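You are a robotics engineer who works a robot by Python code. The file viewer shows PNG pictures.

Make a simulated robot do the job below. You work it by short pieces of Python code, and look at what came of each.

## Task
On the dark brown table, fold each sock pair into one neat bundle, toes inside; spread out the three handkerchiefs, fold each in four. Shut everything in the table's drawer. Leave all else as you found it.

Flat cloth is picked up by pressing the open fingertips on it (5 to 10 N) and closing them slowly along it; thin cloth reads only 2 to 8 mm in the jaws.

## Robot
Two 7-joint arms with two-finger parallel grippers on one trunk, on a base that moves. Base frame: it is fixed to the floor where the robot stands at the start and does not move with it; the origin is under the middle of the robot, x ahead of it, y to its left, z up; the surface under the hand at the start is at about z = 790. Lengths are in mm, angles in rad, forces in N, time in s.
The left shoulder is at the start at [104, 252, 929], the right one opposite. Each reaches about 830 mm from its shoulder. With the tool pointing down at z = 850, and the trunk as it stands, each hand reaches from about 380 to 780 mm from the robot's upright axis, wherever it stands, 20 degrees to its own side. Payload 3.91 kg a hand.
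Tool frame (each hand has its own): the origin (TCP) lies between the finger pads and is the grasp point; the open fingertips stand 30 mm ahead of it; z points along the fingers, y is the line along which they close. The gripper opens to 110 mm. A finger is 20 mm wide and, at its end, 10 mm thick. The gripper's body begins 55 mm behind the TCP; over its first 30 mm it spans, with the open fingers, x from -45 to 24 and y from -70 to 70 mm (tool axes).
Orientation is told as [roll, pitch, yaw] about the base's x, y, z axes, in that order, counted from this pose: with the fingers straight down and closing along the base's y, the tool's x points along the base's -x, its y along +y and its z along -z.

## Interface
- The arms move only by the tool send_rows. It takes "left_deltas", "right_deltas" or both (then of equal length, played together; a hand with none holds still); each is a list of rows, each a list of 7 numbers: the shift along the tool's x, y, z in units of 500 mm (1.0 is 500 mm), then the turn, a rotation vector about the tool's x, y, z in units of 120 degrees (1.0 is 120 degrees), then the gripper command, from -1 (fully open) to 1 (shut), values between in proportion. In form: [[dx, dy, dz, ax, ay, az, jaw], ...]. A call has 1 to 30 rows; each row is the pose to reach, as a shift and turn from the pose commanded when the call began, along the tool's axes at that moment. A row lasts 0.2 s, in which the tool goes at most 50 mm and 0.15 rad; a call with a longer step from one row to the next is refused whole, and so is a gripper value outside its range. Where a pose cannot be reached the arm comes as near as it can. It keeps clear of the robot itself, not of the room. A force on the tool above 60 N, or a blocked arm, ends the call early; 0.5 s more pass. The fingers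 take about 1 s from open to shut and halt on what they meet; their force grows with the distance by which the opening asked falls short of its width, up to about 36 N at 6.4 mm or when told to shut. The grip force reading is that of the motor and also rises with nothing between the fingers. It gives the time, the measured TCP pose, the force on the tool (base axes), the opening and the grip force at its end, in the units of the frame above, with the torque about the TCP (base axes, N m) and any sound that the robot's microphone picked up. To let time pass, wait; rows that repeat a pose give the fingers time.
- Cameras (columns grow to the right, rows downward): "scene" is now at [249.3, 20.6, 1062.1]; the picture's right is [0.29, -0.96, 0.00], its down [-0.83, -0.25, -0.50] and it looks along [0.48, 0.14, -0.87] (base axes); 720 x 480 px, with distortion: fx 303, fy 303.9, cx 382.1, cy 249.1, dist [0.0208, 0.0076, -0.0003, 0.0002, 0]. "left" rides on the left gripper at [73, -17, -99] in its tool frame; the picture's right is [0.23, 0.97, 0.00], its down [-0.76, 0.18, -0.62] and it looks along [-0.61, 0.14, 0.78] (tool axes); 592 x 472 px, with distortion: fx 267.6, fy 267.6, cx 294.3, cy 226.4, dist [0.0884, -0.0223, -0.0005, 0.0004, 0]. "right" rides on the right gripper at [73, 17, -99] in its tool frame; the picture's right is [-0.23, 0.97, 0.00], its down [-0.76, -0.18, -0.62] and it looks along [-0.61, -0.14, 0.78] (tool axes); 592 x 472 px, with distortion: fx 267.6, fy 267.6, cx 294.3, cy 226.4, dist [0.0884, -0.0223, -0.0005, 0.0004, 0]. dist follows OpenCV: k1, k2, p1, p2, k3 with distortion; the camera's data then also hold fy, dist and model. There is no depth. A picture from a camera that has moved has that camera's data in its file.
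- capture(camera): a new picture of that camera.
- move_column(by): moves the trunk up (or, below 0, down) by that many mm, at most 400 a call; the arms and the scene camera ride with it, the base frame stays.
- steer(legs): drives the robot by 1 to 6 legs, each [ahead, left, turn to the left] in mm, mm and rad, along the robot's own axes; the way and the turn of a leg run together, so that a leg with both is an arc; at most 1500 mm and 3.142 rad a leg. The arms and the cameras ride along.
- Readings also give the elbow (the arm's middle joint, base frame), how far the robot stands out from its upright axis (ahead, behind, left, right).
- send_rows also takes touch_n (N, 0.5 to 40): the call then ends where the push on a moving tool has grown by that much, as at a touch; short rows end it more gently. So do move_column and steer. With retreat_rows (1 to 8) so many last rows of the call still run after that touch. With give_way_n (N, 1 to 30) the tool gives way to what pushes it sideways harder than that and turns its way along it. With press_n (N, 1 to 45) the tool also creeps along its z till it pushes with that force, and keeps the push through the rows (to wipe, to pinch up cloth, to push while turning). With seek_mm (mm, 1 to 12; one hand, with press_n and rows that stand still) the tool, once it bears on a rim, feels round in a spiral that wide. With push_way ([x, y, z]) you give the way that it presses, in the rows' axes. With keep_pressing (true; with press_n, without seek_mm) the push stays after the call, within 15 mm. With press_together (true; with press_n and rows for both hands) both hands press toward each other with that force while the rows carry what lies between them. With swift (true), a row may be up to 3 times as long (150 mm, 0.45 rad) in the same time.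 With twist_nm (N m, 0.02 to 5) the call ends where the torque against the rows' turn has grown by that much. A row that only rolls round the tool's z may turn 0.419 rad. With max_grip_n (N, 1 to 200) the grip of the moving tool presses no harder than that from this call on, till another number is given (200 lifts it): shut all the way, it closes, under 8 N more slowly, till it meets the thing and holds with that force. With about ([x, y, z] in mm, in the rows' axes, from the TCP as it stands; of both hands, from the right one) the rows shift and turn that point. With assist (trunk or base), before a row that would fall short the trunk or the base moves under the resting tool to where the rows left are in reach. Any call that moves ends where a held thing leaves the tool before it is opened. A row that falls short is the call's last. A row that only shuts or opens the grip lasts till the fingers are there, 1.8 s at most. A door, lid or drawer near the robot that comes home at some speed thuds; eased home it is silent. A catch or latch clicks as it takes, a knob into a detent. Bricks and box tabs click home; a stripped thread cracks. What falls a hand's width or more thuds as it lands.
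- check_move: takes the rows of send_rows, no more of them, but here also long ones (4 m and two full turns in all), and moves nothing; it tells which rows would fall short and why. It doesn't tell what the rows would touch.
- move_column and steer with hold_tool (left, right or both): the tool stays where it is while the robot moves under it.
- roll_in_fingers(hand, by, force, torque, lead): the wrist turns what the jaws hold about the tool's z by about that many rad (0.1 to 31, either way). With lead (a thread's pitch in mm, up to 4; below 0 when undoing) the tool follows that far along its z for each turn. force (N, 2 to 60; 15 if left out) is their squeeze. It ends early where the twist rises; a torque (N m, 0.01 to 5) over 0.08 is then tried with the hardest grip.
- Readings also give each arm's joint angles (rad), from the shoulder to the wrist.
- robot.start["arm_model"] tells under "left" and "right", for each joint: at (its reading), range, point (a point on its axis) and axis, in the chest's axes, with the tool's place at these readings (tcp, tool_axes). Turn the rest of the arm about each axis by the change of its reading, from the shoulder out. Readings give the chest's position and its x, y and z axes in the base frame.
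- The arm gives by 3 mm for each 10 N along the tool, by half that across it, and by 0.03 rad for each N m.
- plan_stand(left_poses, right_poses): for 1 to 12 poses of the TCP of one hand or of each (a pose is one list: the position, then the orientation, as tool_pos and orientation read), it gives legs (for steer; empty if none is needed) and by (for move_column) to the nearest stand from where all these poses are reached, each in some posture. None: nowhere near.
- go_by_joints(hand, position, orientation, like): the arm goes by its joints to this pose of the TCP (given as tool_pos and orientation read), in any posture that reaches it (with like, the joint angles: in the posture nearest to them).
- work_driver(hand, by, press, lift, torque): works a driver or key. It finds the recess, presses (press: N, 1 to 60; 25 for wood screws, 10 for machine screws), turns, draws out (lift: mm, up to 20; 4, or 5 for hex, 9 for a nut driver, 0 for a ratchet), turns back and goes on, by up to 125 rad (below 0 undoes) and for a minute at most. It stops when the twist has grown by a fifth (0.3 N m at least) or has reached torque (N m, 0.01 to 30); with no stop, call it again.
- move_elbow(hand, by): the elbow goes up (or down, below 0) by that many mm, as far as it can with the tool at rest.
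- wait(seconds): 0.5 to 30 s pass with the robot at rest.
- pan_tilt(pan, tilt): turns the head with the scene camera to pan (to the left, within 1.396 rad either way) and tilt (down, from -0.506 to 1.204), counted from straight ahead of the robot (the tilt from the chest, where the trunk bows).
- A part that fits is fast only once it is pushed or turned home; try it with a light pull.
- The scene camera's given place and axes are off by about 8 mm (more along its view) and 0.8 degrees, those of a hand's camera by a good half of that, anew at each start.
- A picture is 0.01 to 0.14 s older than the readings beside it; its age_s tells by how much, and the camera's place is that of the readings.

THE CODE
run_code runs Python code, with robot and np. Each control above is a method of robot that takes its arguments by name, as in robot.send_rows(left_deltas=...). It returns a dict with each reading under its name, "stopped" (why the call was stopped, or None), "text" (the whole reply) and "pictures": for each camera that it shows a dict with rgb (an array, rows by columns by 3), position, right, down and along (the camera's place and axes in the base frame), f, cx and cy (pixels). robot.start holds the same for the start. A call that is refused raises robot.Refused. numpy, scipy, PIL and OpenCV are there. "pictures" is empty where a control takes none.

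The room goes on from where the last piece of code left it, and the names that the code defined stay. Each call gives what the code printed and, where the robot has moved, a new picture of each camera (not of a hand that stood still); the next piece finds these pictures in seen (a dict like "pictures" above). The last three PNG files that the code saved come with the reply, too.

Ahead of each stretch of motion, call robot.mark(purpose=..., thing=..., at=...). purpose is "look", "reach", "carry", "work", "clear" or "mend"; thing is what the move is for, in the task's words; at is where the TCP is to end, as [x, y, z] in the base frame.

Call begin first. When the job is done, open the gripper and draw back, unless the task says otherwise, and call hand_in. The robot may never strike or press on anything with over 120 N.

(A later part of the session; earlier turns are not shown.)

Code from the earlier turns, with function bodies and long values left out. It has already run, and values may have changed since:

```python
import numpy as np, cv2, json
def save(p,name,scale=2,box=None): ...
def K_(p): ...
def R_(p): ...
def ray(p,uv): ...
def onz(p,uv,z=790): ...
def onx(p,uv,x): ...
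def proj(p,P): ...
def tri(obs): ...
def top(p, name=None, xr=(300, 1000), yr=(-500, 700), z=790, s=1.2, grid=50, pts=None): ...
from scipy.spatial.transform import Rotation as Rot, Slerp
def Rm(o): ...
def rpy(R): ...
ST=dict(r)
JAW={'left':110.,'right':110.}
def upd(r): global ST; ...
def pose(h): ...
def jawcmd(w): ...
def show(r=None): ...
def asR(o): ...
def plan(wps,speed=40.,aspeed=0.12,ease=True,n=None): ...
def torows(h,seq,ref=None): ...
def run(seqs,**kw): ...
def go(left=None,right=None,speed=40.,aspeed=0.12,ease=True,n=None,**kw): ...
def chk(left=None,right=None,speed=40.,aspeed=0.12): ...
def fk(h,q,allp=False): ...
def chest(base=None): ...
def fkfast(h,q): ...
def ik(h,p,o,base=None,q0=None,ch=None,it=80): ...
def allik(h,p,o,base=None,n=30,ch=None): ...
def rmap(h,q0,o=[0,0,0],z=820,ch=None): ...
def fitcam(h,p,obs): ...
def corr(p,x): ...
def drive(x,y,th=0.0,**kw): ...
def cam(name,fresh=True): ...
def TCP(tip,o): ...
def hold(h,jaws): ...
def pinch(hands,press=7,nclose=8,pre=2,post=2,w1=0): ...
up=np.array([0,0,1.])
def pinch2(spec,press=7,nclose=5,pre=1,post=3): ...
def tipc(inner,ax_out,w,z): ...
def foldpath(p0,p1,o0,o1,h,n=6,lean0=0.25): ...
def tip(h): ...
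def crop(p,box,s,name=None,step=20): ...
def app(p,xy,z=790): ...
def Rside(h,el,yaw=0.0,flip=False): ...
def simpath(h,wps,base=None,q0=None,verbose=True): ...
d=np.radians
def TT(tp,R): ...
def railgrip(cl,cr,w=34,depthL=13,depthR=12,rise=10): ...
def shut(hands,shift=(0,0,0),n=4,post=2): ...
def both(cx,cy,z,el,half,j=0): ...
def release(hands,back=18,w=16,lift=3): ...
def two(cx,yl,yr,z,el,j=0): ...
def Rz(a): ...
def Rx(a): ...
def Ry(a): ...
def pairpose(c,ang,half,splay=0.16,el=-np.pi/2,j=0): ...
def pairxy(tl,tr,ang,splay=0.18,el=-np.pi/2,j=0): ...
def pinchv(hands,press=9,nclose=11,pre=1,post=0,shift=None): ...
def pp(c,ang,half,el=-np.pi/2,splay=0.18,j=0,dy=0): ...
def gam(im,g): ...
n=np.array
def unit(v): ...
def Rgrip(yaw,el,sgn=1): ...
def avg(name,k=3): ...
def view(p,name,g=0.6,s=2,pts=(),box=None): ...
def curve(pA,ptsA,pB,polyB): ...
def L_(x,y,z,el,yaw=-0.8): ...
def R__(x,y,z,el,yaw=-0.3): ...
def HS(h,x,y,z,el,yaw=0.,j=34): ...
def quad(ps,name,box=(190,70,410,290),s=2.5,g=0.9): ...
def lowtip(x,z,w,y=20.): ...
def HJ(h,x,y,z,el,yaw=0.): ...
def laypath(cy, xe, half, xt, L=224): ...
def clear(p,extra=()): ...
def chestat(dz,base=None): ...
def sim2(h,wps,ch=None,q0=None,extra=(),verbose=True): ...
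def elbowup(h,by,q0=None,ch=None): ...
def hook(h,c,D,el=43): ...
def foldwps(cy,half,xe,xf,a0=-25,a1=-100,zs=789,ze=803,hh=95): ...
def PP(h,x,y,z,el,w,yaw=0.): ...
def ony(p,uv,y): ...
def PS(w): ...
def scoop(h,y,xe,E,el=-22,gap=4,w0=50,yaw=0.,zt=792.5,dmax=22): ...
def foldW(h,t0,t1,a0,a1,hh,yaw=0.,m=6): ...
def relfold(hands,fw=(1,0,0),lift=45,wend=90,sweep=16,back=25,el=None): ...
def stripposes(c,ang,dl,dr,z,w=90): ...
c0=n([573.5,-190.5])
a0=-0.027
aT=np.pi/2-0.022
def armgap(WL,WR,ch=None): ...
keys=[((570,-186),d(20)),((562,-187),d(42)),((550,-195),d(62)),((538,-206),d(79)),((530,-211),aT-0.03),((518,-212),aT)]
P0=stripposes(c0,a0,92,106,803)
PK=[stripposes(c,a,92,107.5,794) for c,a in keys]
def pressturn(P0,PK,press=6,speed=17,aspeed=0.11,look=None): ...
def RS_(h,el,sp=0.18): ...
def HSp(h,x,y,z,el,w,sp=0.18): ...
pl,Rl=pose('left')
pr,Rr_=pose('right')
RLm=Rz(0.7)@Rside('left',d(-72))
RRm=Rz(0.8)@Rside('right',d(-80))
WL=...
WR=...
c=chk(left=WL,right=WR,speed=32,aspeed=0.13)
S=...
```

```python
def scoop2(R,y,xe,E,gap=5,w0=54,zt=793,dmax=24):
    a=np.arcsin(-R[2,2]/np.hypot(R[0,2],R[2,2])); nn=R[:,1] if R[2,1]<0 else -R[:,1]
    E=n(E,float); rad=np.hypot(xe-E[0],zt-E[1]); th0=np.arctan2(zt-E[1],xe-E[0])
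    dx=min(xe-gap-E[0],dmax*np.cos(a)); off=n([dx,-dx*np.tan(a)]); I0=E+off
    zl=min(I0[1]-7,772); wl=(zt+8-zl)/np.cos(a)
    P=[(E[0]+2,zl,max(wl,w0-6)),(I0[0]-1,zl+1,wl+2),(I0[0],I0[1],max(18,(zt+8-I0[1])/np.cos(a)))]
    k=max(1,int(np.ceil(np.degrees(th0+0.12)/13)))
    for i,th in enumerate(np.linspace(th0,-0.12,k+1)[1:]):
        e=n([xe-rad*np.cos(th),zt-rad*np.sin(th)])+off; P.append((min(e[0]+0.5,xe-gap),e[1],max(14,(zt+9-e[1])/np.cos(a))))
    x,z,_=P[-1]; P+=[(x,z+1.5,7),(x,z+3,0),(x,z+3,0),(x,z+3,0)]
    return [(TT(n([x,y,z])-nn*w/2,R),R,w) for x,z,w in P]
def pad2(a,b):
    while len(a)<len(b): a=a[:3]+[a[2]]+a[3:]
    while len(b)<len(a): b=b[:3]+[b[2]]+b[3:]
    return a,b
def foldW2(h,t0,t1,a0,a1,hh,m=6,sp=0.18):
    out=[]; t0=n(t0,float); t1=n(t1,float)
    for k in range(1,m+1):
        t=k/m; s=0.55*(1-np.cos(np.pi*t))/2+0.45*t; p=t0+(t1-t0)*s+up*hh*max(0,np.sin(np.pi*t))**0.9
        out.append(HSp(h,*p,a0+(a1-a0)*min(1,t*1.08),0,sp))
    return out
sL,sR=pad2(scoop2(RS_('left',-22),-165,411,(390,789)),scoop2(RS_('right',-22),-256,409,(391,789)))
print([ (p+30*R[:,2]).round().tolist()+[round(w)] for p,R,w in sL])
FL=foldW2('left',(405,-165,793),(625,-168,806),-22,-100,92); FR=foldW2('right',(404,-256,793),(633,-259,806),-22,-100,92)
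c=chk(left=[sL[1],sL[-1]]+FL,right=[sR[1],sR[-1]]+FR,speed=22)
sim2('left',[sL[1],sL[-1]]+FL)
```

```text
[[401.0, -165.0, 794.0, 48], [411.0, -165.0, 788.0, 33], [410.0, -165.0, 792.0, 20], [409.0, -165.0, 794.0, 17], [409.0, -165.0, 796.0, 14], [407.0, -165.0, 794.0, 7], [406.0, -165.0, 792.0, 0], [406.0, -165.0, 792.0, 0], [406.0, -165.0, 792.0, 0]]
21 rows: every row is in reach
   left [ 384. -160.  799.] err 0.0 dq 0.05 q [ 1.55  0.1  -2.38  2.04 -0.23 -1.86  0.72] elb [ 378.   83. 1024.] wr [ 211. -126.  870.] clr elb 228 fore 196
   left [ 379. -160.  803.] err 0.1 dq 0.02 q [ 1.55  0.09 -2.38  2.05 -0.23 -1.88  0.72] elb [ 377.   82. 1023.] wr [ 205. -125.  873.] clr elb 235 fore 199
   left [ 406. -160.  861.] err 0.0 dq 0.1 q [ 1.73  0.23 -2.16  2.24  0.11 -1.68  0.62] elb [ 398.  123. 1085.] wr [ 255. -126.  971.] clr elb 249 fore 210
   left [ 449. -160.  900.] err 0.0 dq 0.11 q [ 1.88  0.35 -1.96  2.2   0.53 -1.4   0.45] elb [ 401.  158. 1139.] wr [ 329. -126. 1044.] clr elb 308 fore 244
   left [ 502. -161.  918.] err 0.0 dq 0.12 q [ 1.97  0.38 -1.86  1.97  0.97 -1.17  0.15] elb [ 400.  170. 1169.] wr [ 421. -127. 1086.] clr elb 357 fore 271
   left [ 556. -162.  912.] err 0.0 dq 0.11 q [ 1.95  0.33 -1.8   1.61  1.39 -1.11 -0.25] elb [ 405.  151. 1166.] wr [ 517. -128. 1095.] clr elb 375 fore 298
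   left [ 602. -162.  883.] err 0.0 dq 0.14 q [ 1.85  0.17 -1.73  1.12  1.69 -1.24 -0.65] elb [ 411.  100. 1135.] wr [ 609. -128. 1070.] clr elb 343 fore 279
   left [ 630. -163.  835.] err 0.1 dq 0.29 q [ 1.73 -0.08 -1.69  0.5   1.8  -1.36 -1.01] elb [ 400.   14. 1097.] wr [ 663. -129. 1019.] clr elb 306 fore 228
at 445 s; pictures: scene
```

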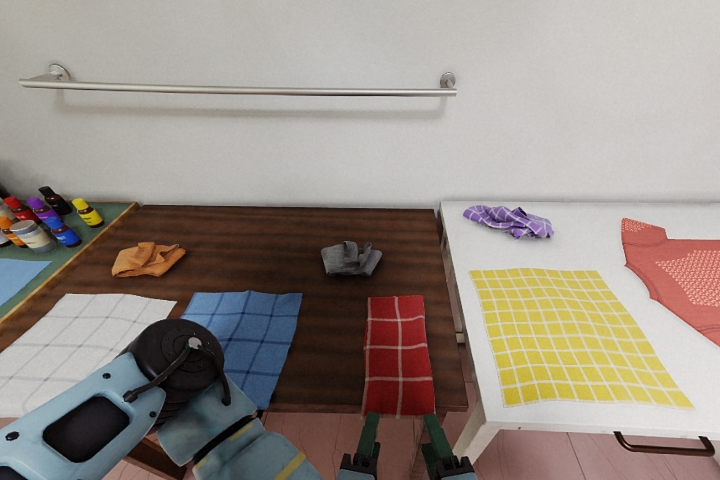

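```python
robot.mark(purpose='reach',thing='red handkerchief',at=list(map(float,sL[-1][0])))
r=run({'left':sL[:4],'right':sR[:4]},touch_n=6); print(r['stopped'],tip('left'),tip('right'))
La=cam('left'); Ra=cam('right')
if not r['stopped']:
    r=run({'left':sL[4:],'right':sR[4:]}); show()
Lb=avg('left',2); Rb=avg('right',2); quad([La,Ra,Lb,Rb],'q.png',box=(220,110,380,250),s=4,g=0.6)
S=avg('scene',2); top(S,'t.png',(340,700),(-380,-40),795,2.8)
```

```text
None [ 408.96 -164.9   793.53] [ 407.13 -256.68  794.28]
t 449.3 stopped: None base [26.9, -181.7, 0.003] chest [61.9, -180.5, 1184.5]
  left [380.0, -159.9, 805.4] [1.206, -0.068, -1.735] F [1.1, 0.3, 8.5] w 2.1 g 35.9 elb [344.0, 129.1, 978.9] q [1.372, 0.246, -2.183, 2.053, -0.436, -1.801, 0.469]
  right [377.3, -261.0, 806.8] [-1.202, -0.065, 1.738] F [2.7, 1.3, 5.3] w 2.3 g 31.5 elb [117.1, -590.8, 884.9] q [0.487, 0.579, -1.253, 2.164, -0.881, -1.176, -0.164]
  > left joints allow a turn about the tool's z of: [4.014, -3.491]
  > right joints allow a turn about the tool's z of: [2.443, -3.84]
  > stops so far: 1
at 449 s; pictures: scene, right, left, q.png, t.png
```

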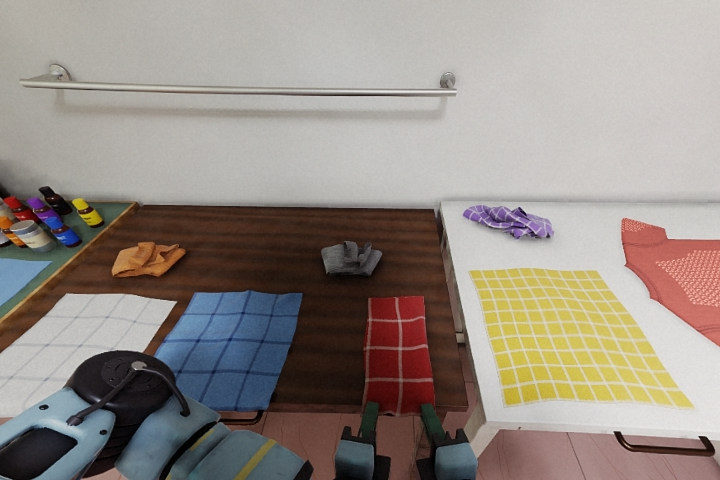

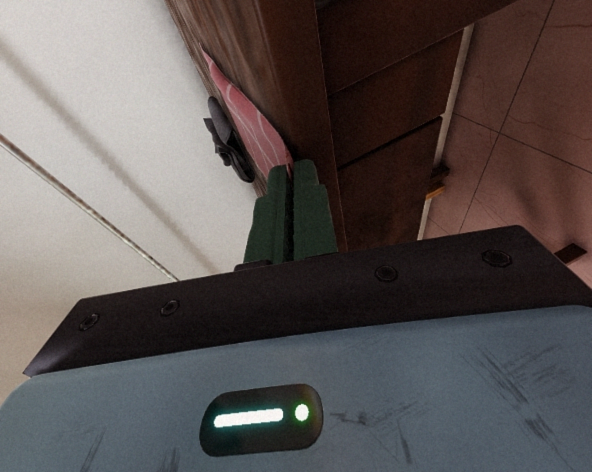

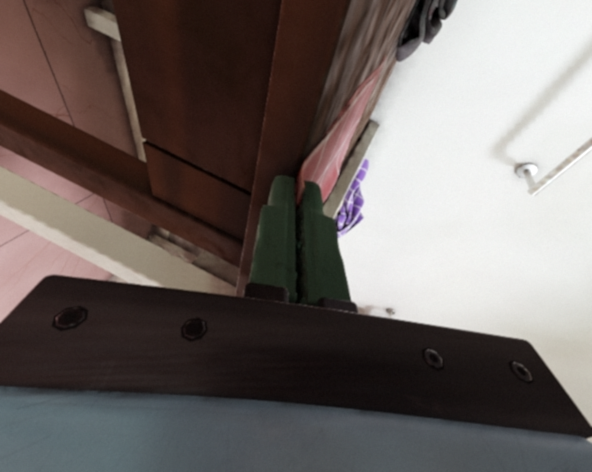

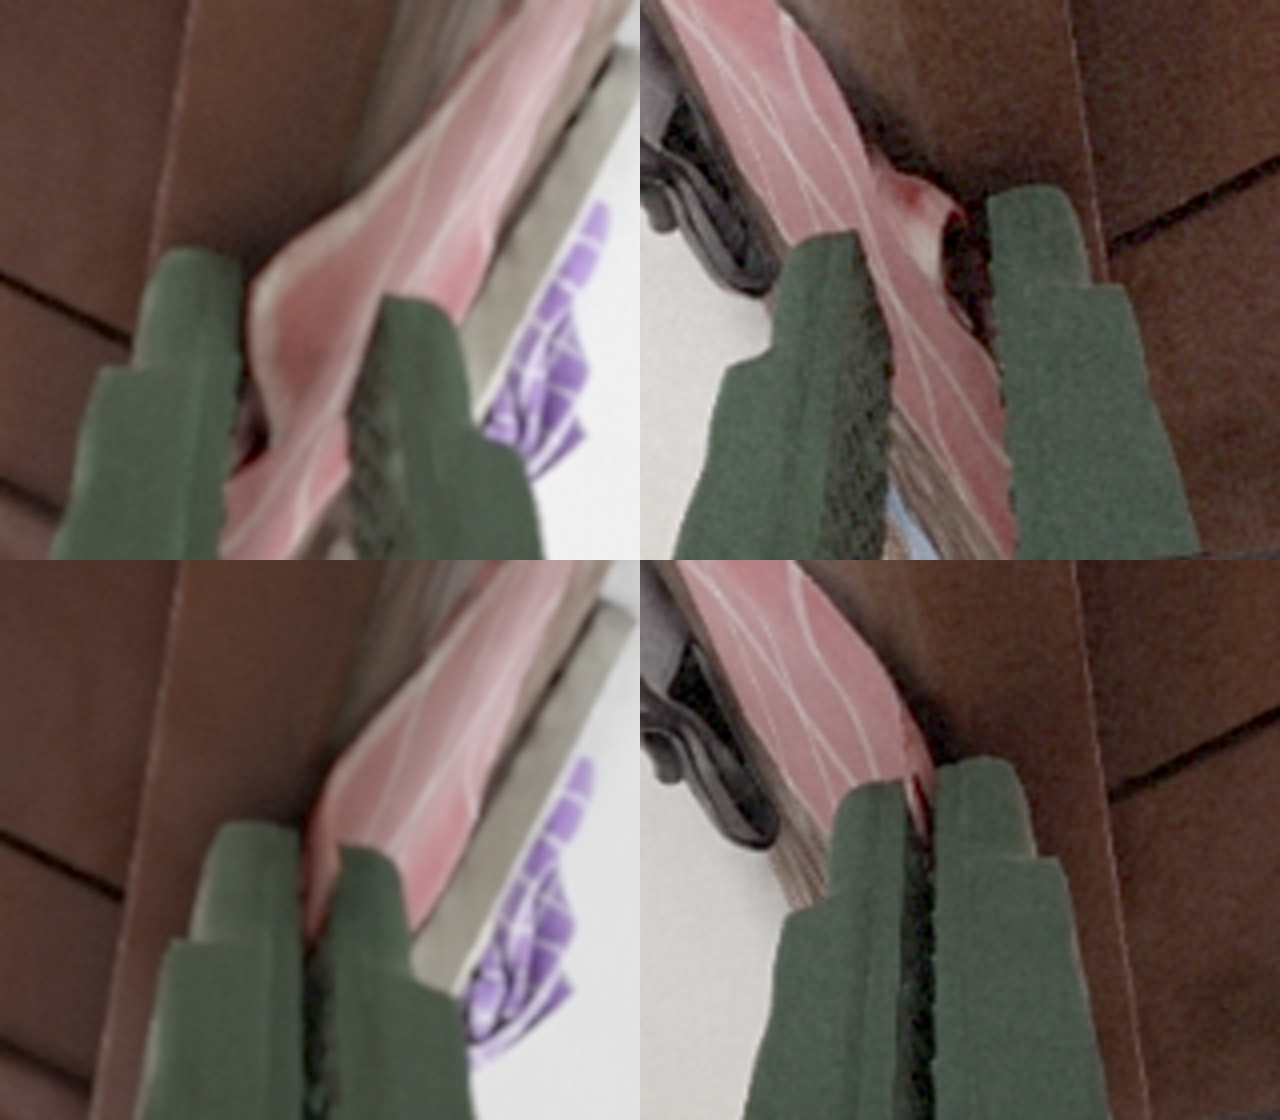

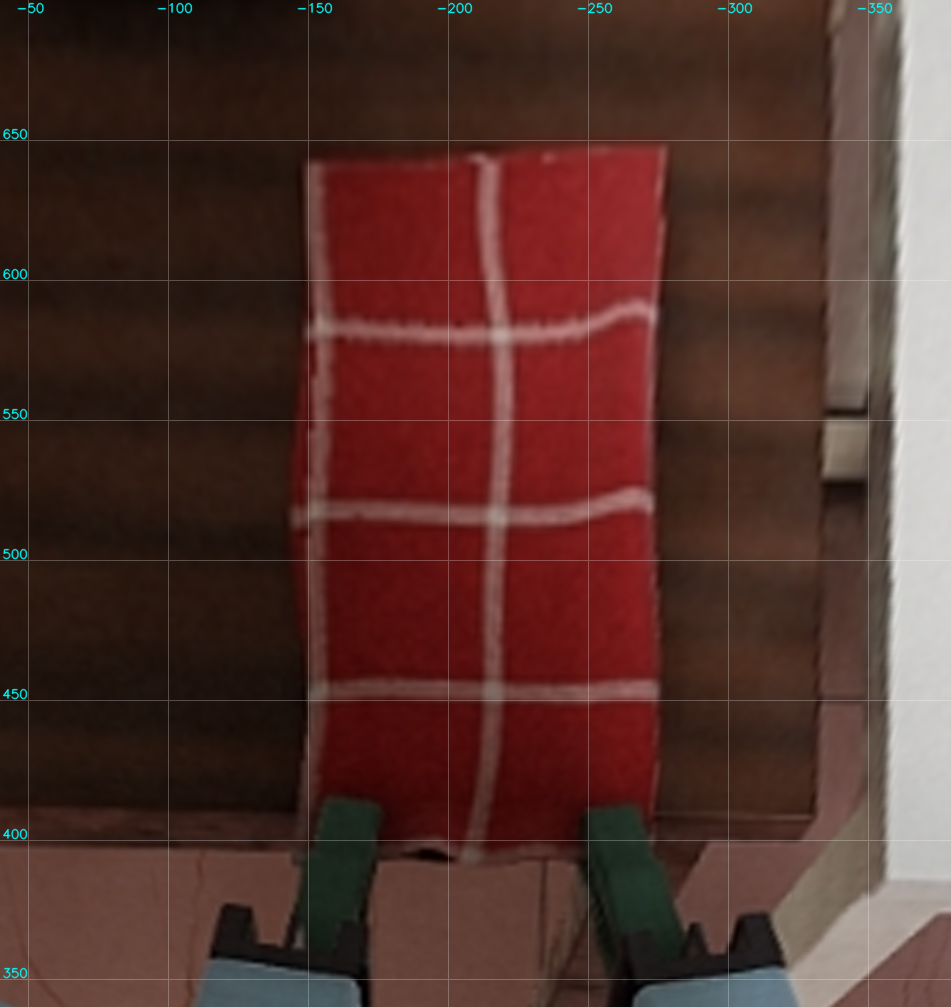

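```python
tl,tr=tip('left'),tip('right')
FL=[HSp('left',*(tl+[-1,0,16]),-24,0)]+foldW2('left',tl+[0,0,10],(622,-168,806),-24,-100,86); FR=[HSp('right',*(tr+[-1,0,16]),-24,0)]+foldW2('right',tr+[0,0,10],(630,-260,806),-24,-100,86)
c=chk(left=FL,right=FR,speed=22)
if 'every row' in c['text']:
    robot.mark(purpose='work',thing='red handkerchief',at=list(map(float,FL[-1][0])))
    r=go(left=FL,right=FR,speed=21,aspeed=0.11); show()
    S=avg('scene',2); view(S,'s.png',g=0.7,s=6,box=(320,250,490,390))
    La=avg('left',2); Ra=avg('right',2); quad([La,Ra],'q.png',box=(150,40,450,280),s=2.3,g=0.7)
```

```text
19 rows: every row is in reach
t 453.8 stopped: None base [26.8, -181.7, 0.003] chest [61.3, -180.6, 1185.0]
  left [626.1, -163.4, 829.4] [-0.192, -0.176, -1.539] F [-0.2, -0.1, 0.8] w 2.1 g 35.7 elb [392.9, 8.0, 1078.0] q [1.635, -0.103, -1.346, 0.466, 1.449, -1.461, -1.028]
  right [634.6, -265.9, 832.0] [0.183, -0.177, 1.538] F [-0.6, -0.6, 3.2] w 2.1 g 31.7 elb [379.9, -410.0, 1031.9] q [1.443, -0.01, -0.695, 0.67, 0.822, -1.688, -1.119]
  > left joints allow a turn about the tool's z of: [1.92, -4.014]
  > right joints allow a turn about the tool's z of: [4.363, -1.92]
  > stops so far: 1
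at 454 s; pictures: scene, right, left, s.png, q.png
```

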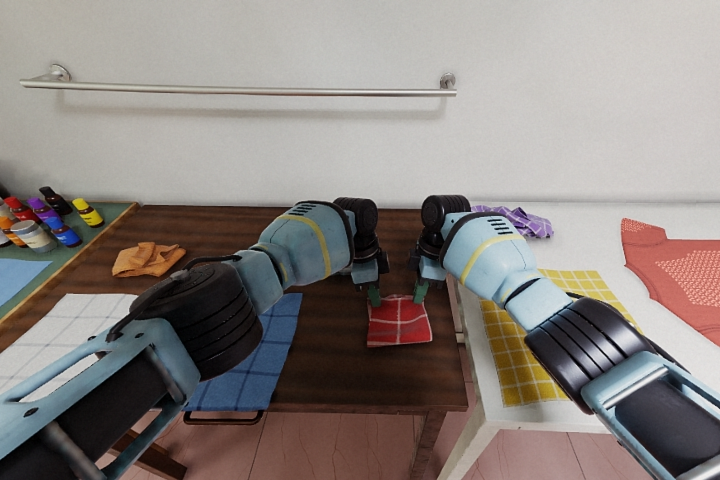

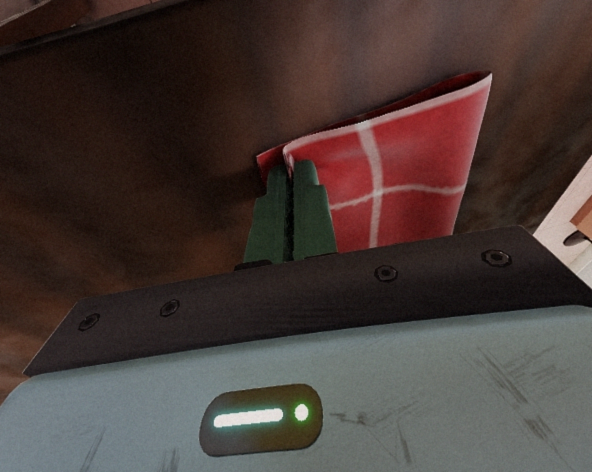

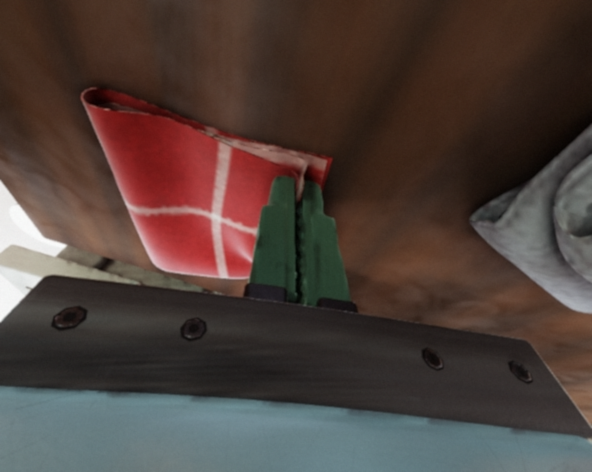

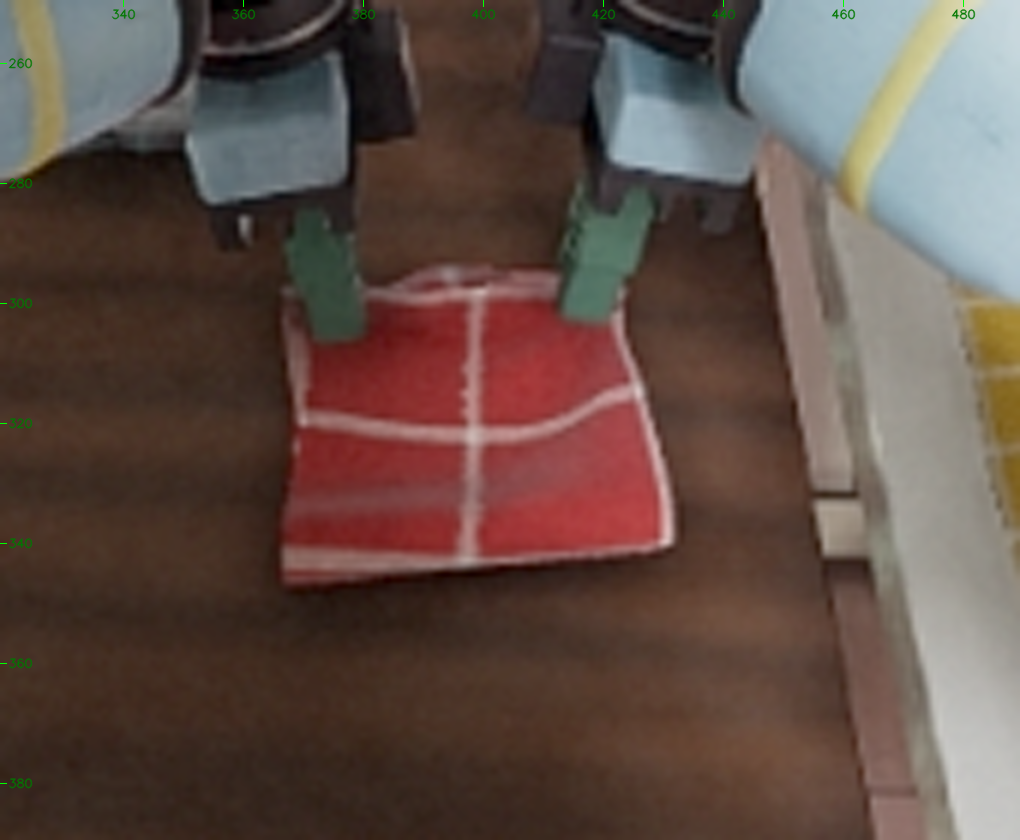

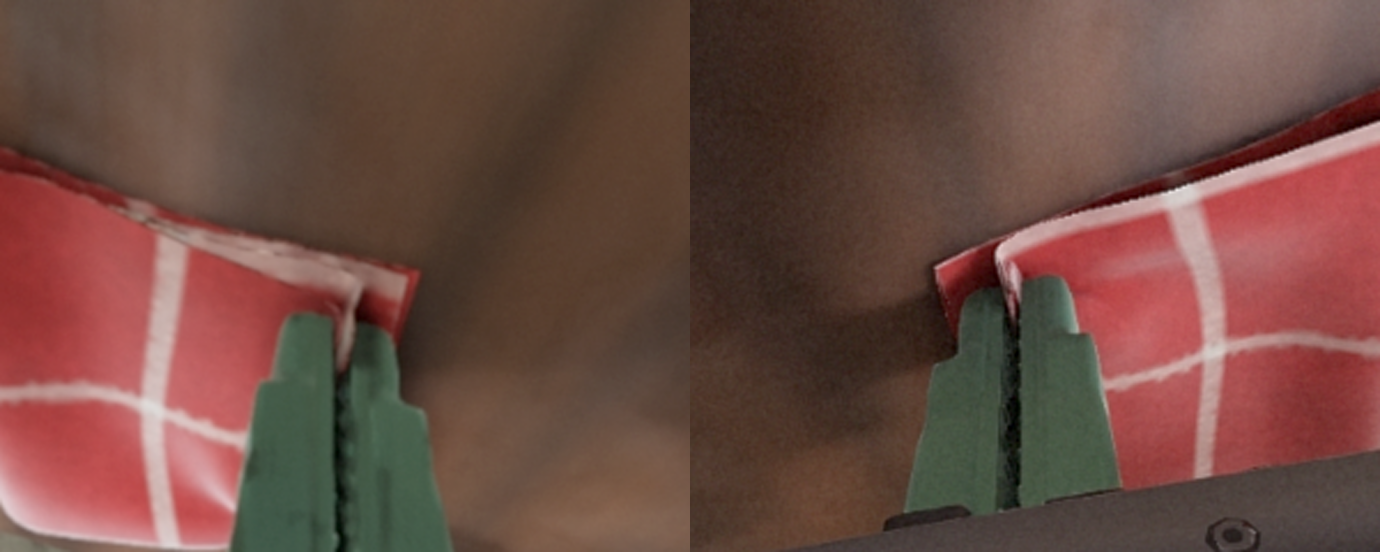

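```python
s=relfold(['left','right'],el={'left':RS_('left',-90,0.12),'right':RS_('right',-90,0.12)},back=50,lift=60,wend=60,sweep=16)
for h,dy in (('left',18),('right',-18)):
    s[h]=[(p+up*(5 if h=='right' else 6)*min(1,(i+1)/2)+n([0,dy,0])*max(0,(i-4)/3),R,w) for i,(p,R,w) in enumerate(s[h])]
print(robot.check_move(left_deltas=torows('left',s['left']),right_deltas=torows('right',s['right']))['text'])
robot.mark(purpose='clear',thing='red handkerchief',at=list(map(float,s['left'][-1][0])))
r=run(s); show()
S=avg('scene',2); top(S,'t.png',(460,700),(-340,-80),797,4)
La=avg('left',2); Ra=avg('right',2); quad([La,Ra],'q.png',box=(120,40,480,280),s=1.9,g=0.7)
```

```text
left hand would fall short: row 3, 4, 5 (row 3: the arm is stretched; short by 3.0 mm and 0.0 rad; another posture of the arm reaches the last pose; with assist the robot looks for a place from which the rows are in reach)
t 454.8 stopped: None base [26.8, -181.6, 0.003] chest [62.0, -180.4, 1184.9]
  left [635.3, -162.7, 835.6] [-0.191, -0.171, -1.54] F [0.0, 0.1, 0.1] w 18.9 g 0.1 elb [388.1, -32.2, 1095.0] q [1.679, -0.225, -1.33, 0.199, 1.456, -1.459, -1.164]
  right [646.3, -265.6, 835.9] [0.185, -0.177, 1.538] F [-0.5, -0.2, -0.6] w 19.5 g 0.0 elb [389.1, -394.9, 1053.0] q [1.513, -0.056, -0.691, 0.517, 0.822, -1.644, -1.178]
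  > left hand out of reach, approached as far as the arm can: row 3 (row 3: the arm is stretched; short by 3.0 mm and 0.0 rad)
  > left joints allow a turn about the tool's z of: [1.92, -4.189]
  > right joints allow a turn about the tool's z of: [4.363, -1.745]
  > stops so far: 1
at 455 s; pictures: scene, right, left, t.png, q.png
```

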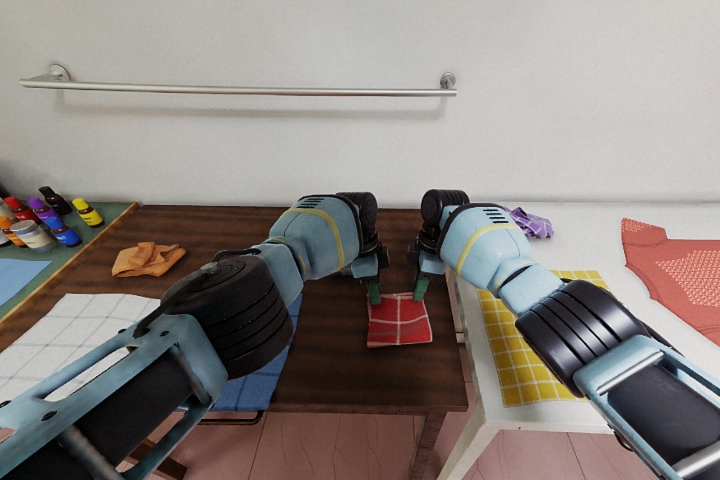

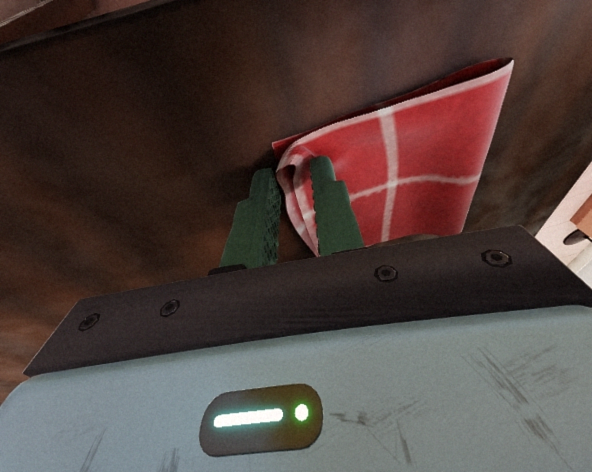

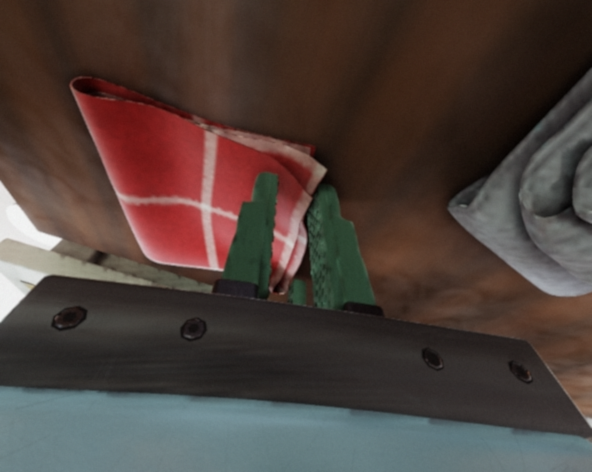

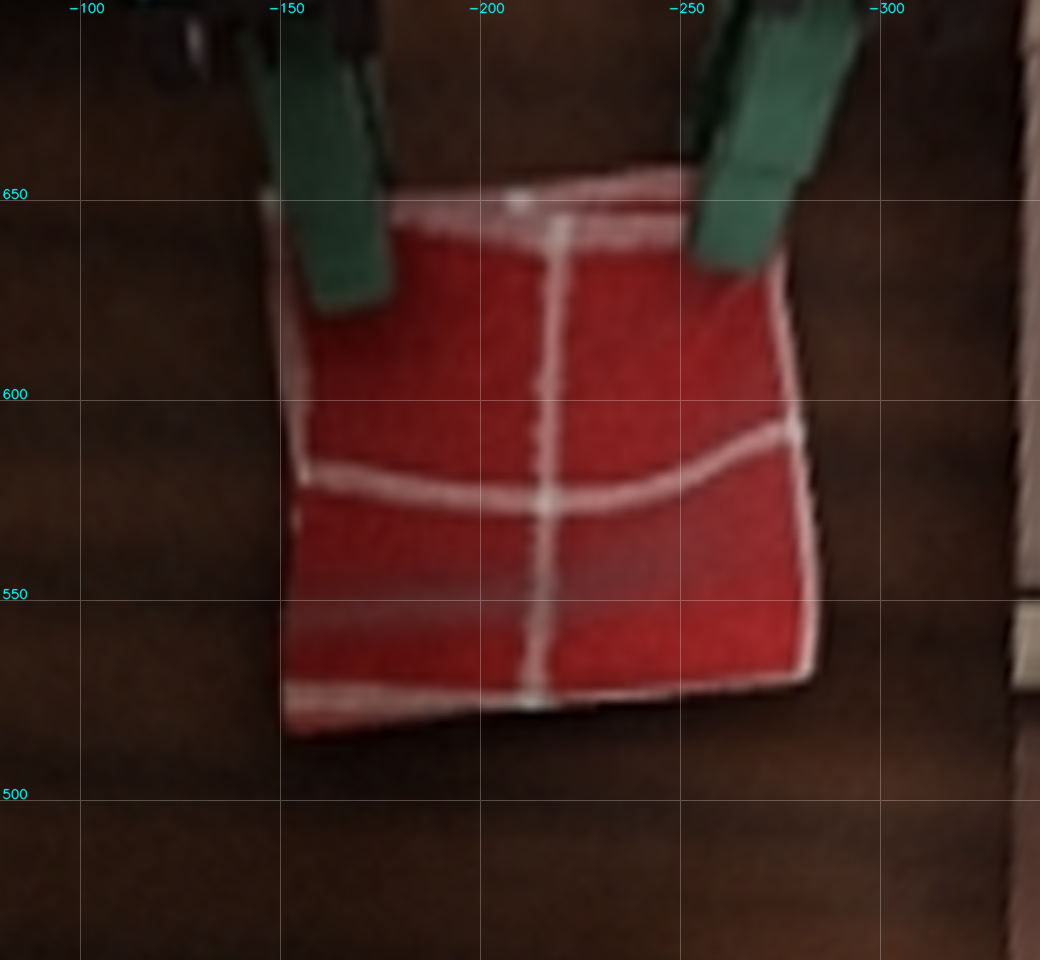

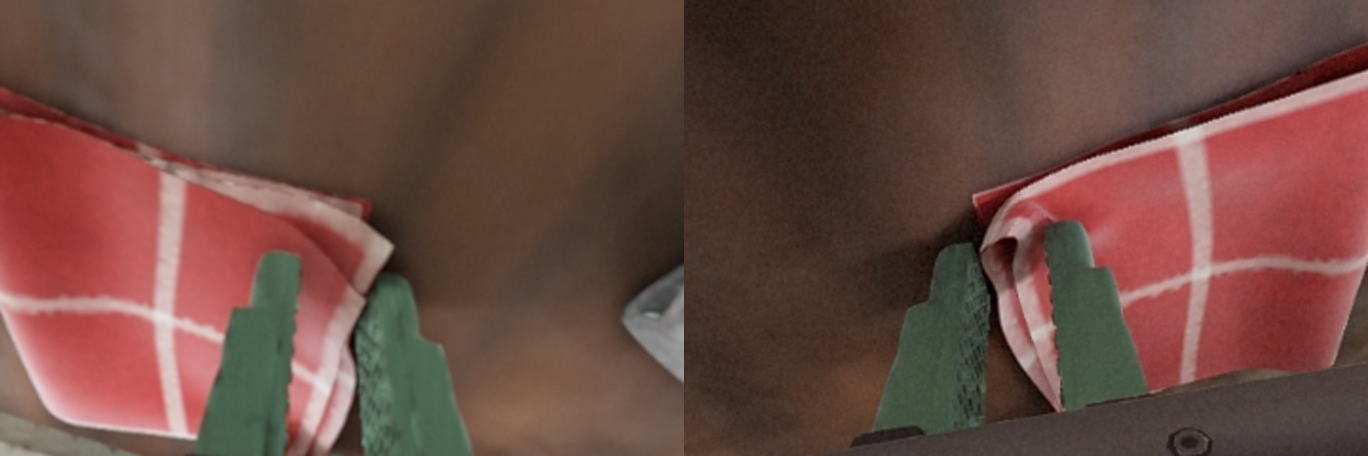

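```python
s={}
for h,dy in (('left',1),('right',-1)):
    p,R=pose(h); t0=tip(h); R2=RS_(h,-88,0.14); sl=Slerp([0,1],Rot.from_matrix([R,R2]))
    P=[(5,0,-0.5,24,0.4),(12,0,-2,26,0.8),(19,0,-3,26,1),(23,0,-2,26,1),(24,0,8,30,1),(15,4,28,42,1),(-12,12,48,54,1),(-45,18,56,60,1)]
    s[h]=[(TT(t0+[a,b*dy,c],sl(t).as_matrix()),sl(t).as_matrix(),w) for a,b,c,w,t in P]
c=robot.check_move(left_deltas=torows('left',s['left']),right_deltas=torows('right',s['right'])); print(c['text'])
if 'every row' in c['text']:
    robot.mark(purpose='clear',thing='red handkerchief',at=list(map(float,s['left'][-1][0])))
    r=run(s); show()
    S=avg('scene',2); top(S,'t.png',(460,700),(-340,-80),797,4)
    La=avg('left',2); Ra=avg('right',2); quad([La,Ra],'q.png',box=(120,40,480,280),s=1.9,g=0.7)
```

```text
every row is in reach
t 457.0 stopped: None base [26.8, -181.7, 0.003] chest [61.7, -180.4, 1185.6]
  left [583.2, -145.7, 892.0] [0.045, -0.138, -1.574] F [0.0, -0.4, -0.1] w 59.8 g 0.0 elb [396.0, 132.0, 1088.1] q [1.672, 0.272, -1.422, 1.34, 1.314, -1.429, -0.525]
  right [594.8, -283.1, 892.3] [-0.042, -0.136, 1.572] F [0.0, 0.0, 0.3] w 59.6 g 0.0 elb [348.1, -477.9, 983.1] q [1.264, 0.194, -0.691, 1.388, 0.766, -1.848, -0.862]
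  > left joints allow a turn about the tool's z of: [2.443, -4.189]
  > right joints allow a turn about the tool's z of: [4.014, -2.269]
  > stops so far: 1
at 457 s; pictures: scene, right, left, t.png, q.png
```

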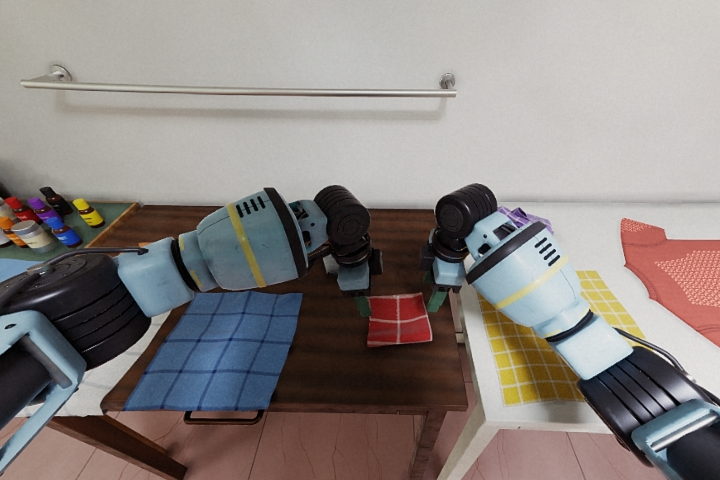

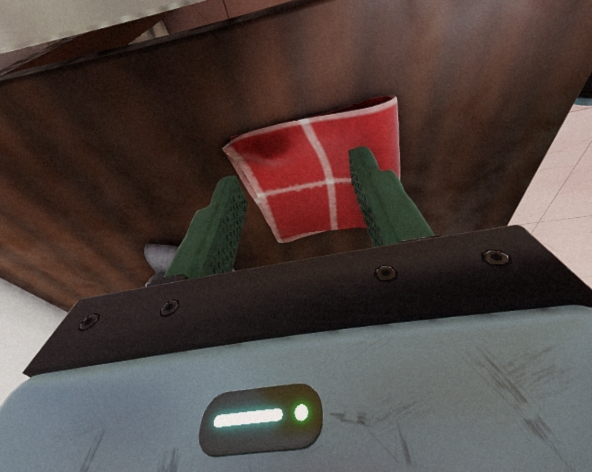

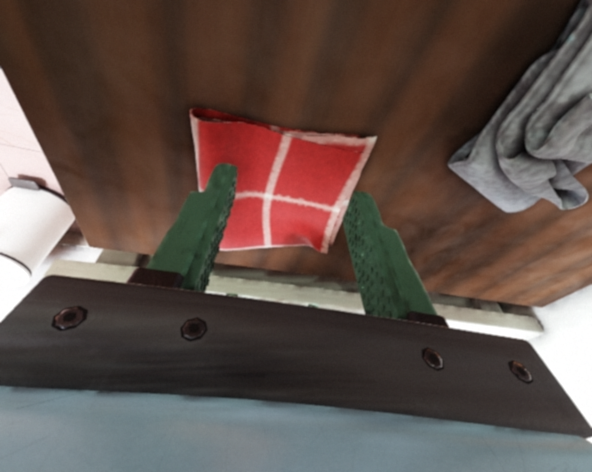

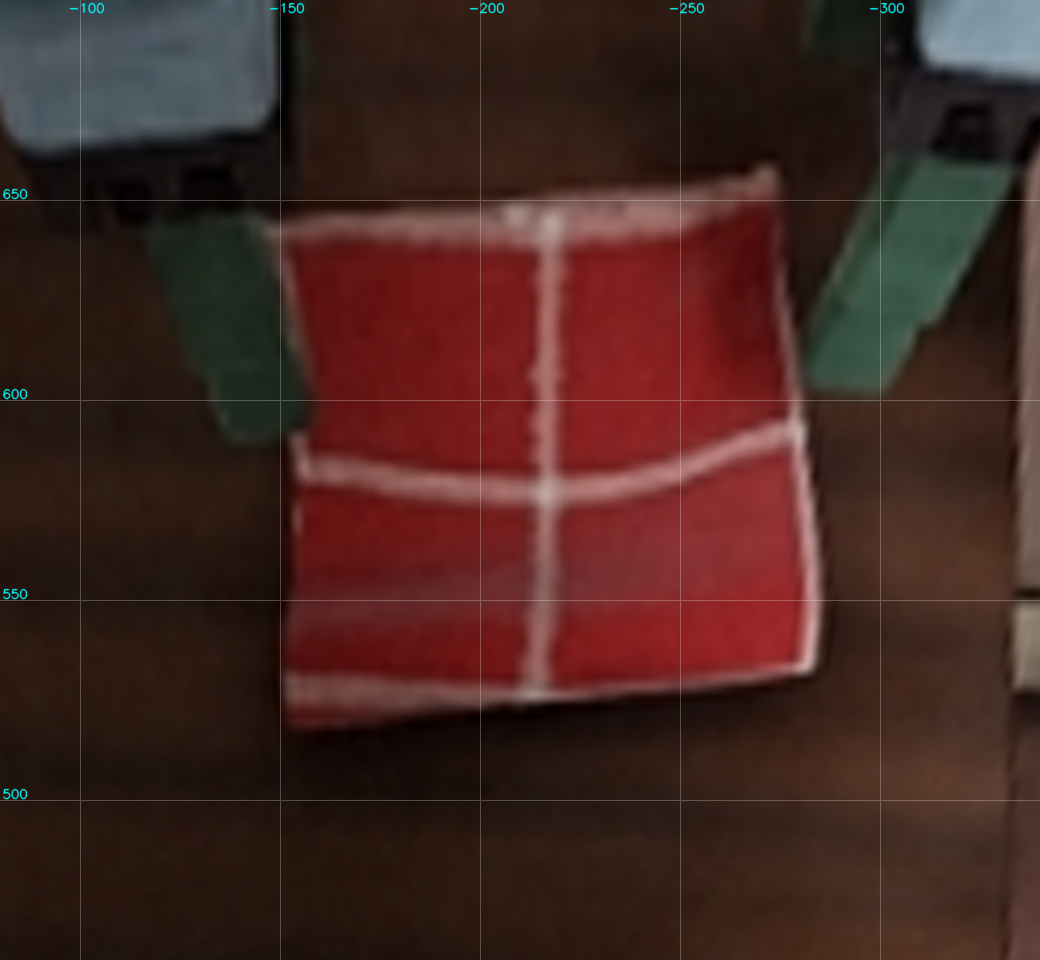

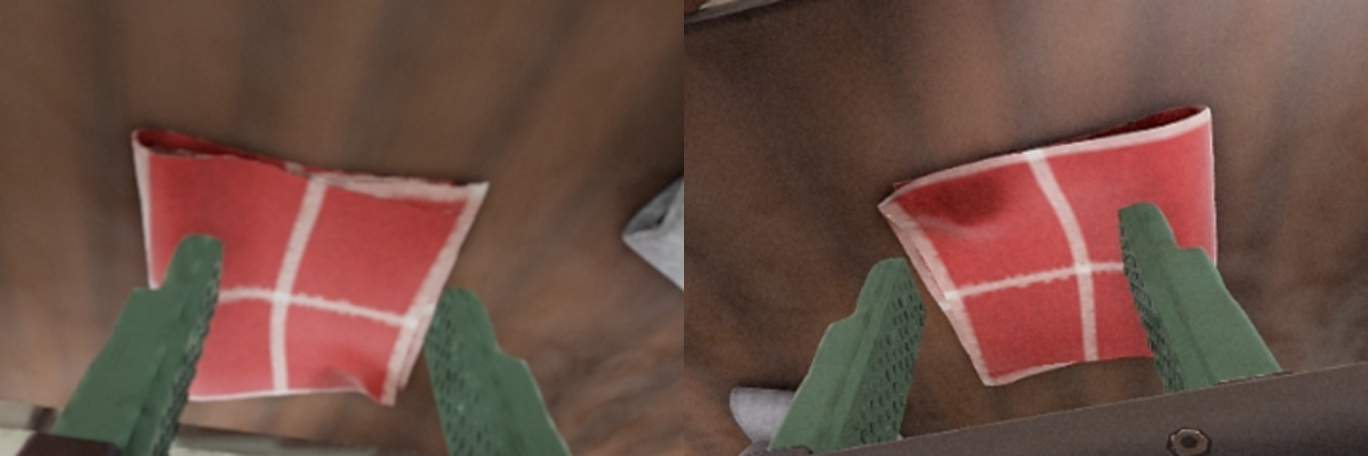

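```python
view(S,'s.png',g=0.7,s=8,box=(350,280,450,360))
print('near-left',*tri([(La,(190,109.5)),(S,(367,346))])); print('near-right',*tri([(Ra,(397.5,97)),(S,(432,340))]))
print('far-right',*tri([(Ra,(223,149)),(S,(422,293))])); print('far-left',onz(La,(377,136),796))
print('mid near',*tri([(La,(193,190)),(S,(398,344))]))
```

```text
near-left [ 518.17 -150.46  796.67] [array([1.6, 3. ]), array([-0.8,  0.6])]
near-right [ 528.76 -282.18  804.7 ] [array([ 0.6, -1. ]), array([-0.3, -0.2])]
far-right [ 650.42 -273.94  803.21] [array([ 0.9, -1.2]), array([-0.2, -0.4])]
far-left [ 642.62 -139.39  796.  ]
mid near [ 518.53 -212.53  802.69] [array([1.7, 2.4]), array([-0.7,  0.9])]
at 457 s; pictures: s.png
```

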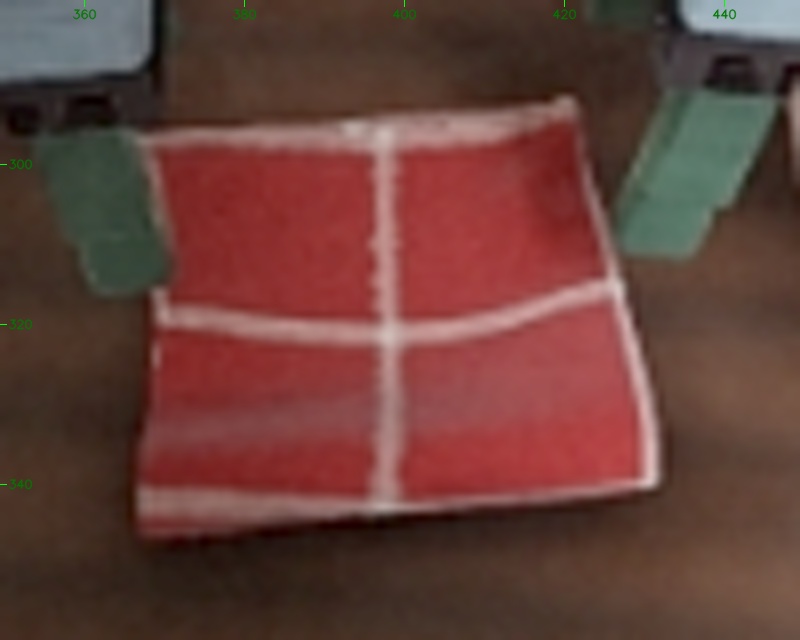

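```python
def HR(h,x,y,z,w,rz=0.,sp=0.12): R=Rz(rz)@RS_(h,-90,sp); return (TT([x,y,z],R),R,w)
P0=(HR('left',594,-168,805,60,0.06),HR('right',601,-259,805,60,0.06))
PK=[(HR('left',525,-180,795,60,0.01),HR('right',527,-271,795,60,0.01)),(HR('left',461,-186,795,60,-0.02),HR('right',459,-277,795,60,-0.02))]
c=chk(left=[P0[0]]+[a for a,b in PK],right=[P0[1]]+[b for a,b in PK],speed=20)
if 'every row' in c['text']:
    robot.mark(purpose='carry',thing='red handkerchief',at=list(map(float,PK[-1][0][0])))
    r=pressturn(P0,PK,press=6,speed=18); show()
    pl,Rl=pose('left'); pr,Rr_=pose('right')
    robot.mark(purpose='clear',thing='red handkerchief',at=list(map(float,pl+[-20,30,75])))
    RLu=Rside('left',d(-65)); RRu=Rside('right',d(-65))
    r=go(left=[(pl+[0,0,24],Rl,60),(TT([440,-110,862],RLu),RLu,56)],right=[(pr+[0,0,24],Rr_,60),(TT([436,-295,862],RRu),RRu,56)],speed=28); show()
    S=avg('scene',2); view(S,'s.png',g=0.7)
```

```text
12 rows: every row is in reach
pressed None [ 593.2 -169.1  795.4] [ 600.9 -257.6  795.9] [0.1, 0.2, 2.9] [-0.1, -0.1, 2.2]
t 461.9 stopped: None base [26.9, -181.7, 0.003] chest [61.5, -180.4, 1185.5]
  left [463.2, -183.1, 824.7] [0.0, -0.124, -1.581] F [1.6, 0.2, 5.6] w 59.8 g 0.6 elb [377.0, 136.0, 1037.0] q [1.515, 0.283, -1.518, 1.658, 1.162, -1.412, -0.211]
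  right [459.4, -279.5, 824.2] [-0.007, -0.121, 1.547] F [1.9, -0.2, 6.0] w 59.8 g 0.3 elb [261.0, -516.9, 910.1] q [0.916, 0.316, -0.75, 1.855, 0.703, -1.89, -0.634]
  > left joints allow a turn about the tool's z of: [2.793, -3.84]
  > right joints allow a turn about the tool's z of: [3.84, -2.618]
  > stops so far: 1
t 463.6 stopped: None base [26.9, -181.7, 0.003] chest [62.0, -180.5, 1185.1]
  left [426.7, -110.1, 887.1] [0.428, 0.0, -1.578] F [0.0, 0.3, 0.0] w 56.7 g 0.0 elb [371.0, 198.0, 1071.9] q [1.621, 0.478, -1.642, 2.204, 0.768, -1.635, 0.145]
  right [424.0, -295.8, 886.2] [-0.422, -0.003, 1.573] F [1.1, 0.2, -0.3] w 56.7 g 0.0 elb [279.1, -578.0, 951.1] q [1.065, 0.529, -1.072, 2.286, 0.496, -1.885, -0.314]
  > left joints allow a turn about the tool's z of: [3.84, -3.491]
  > right joints allow a turn about the tool's z of: [3.665, -3.84]
  > stops so far: 1
at 464 s; pictures: scene, right, left, s.png
```

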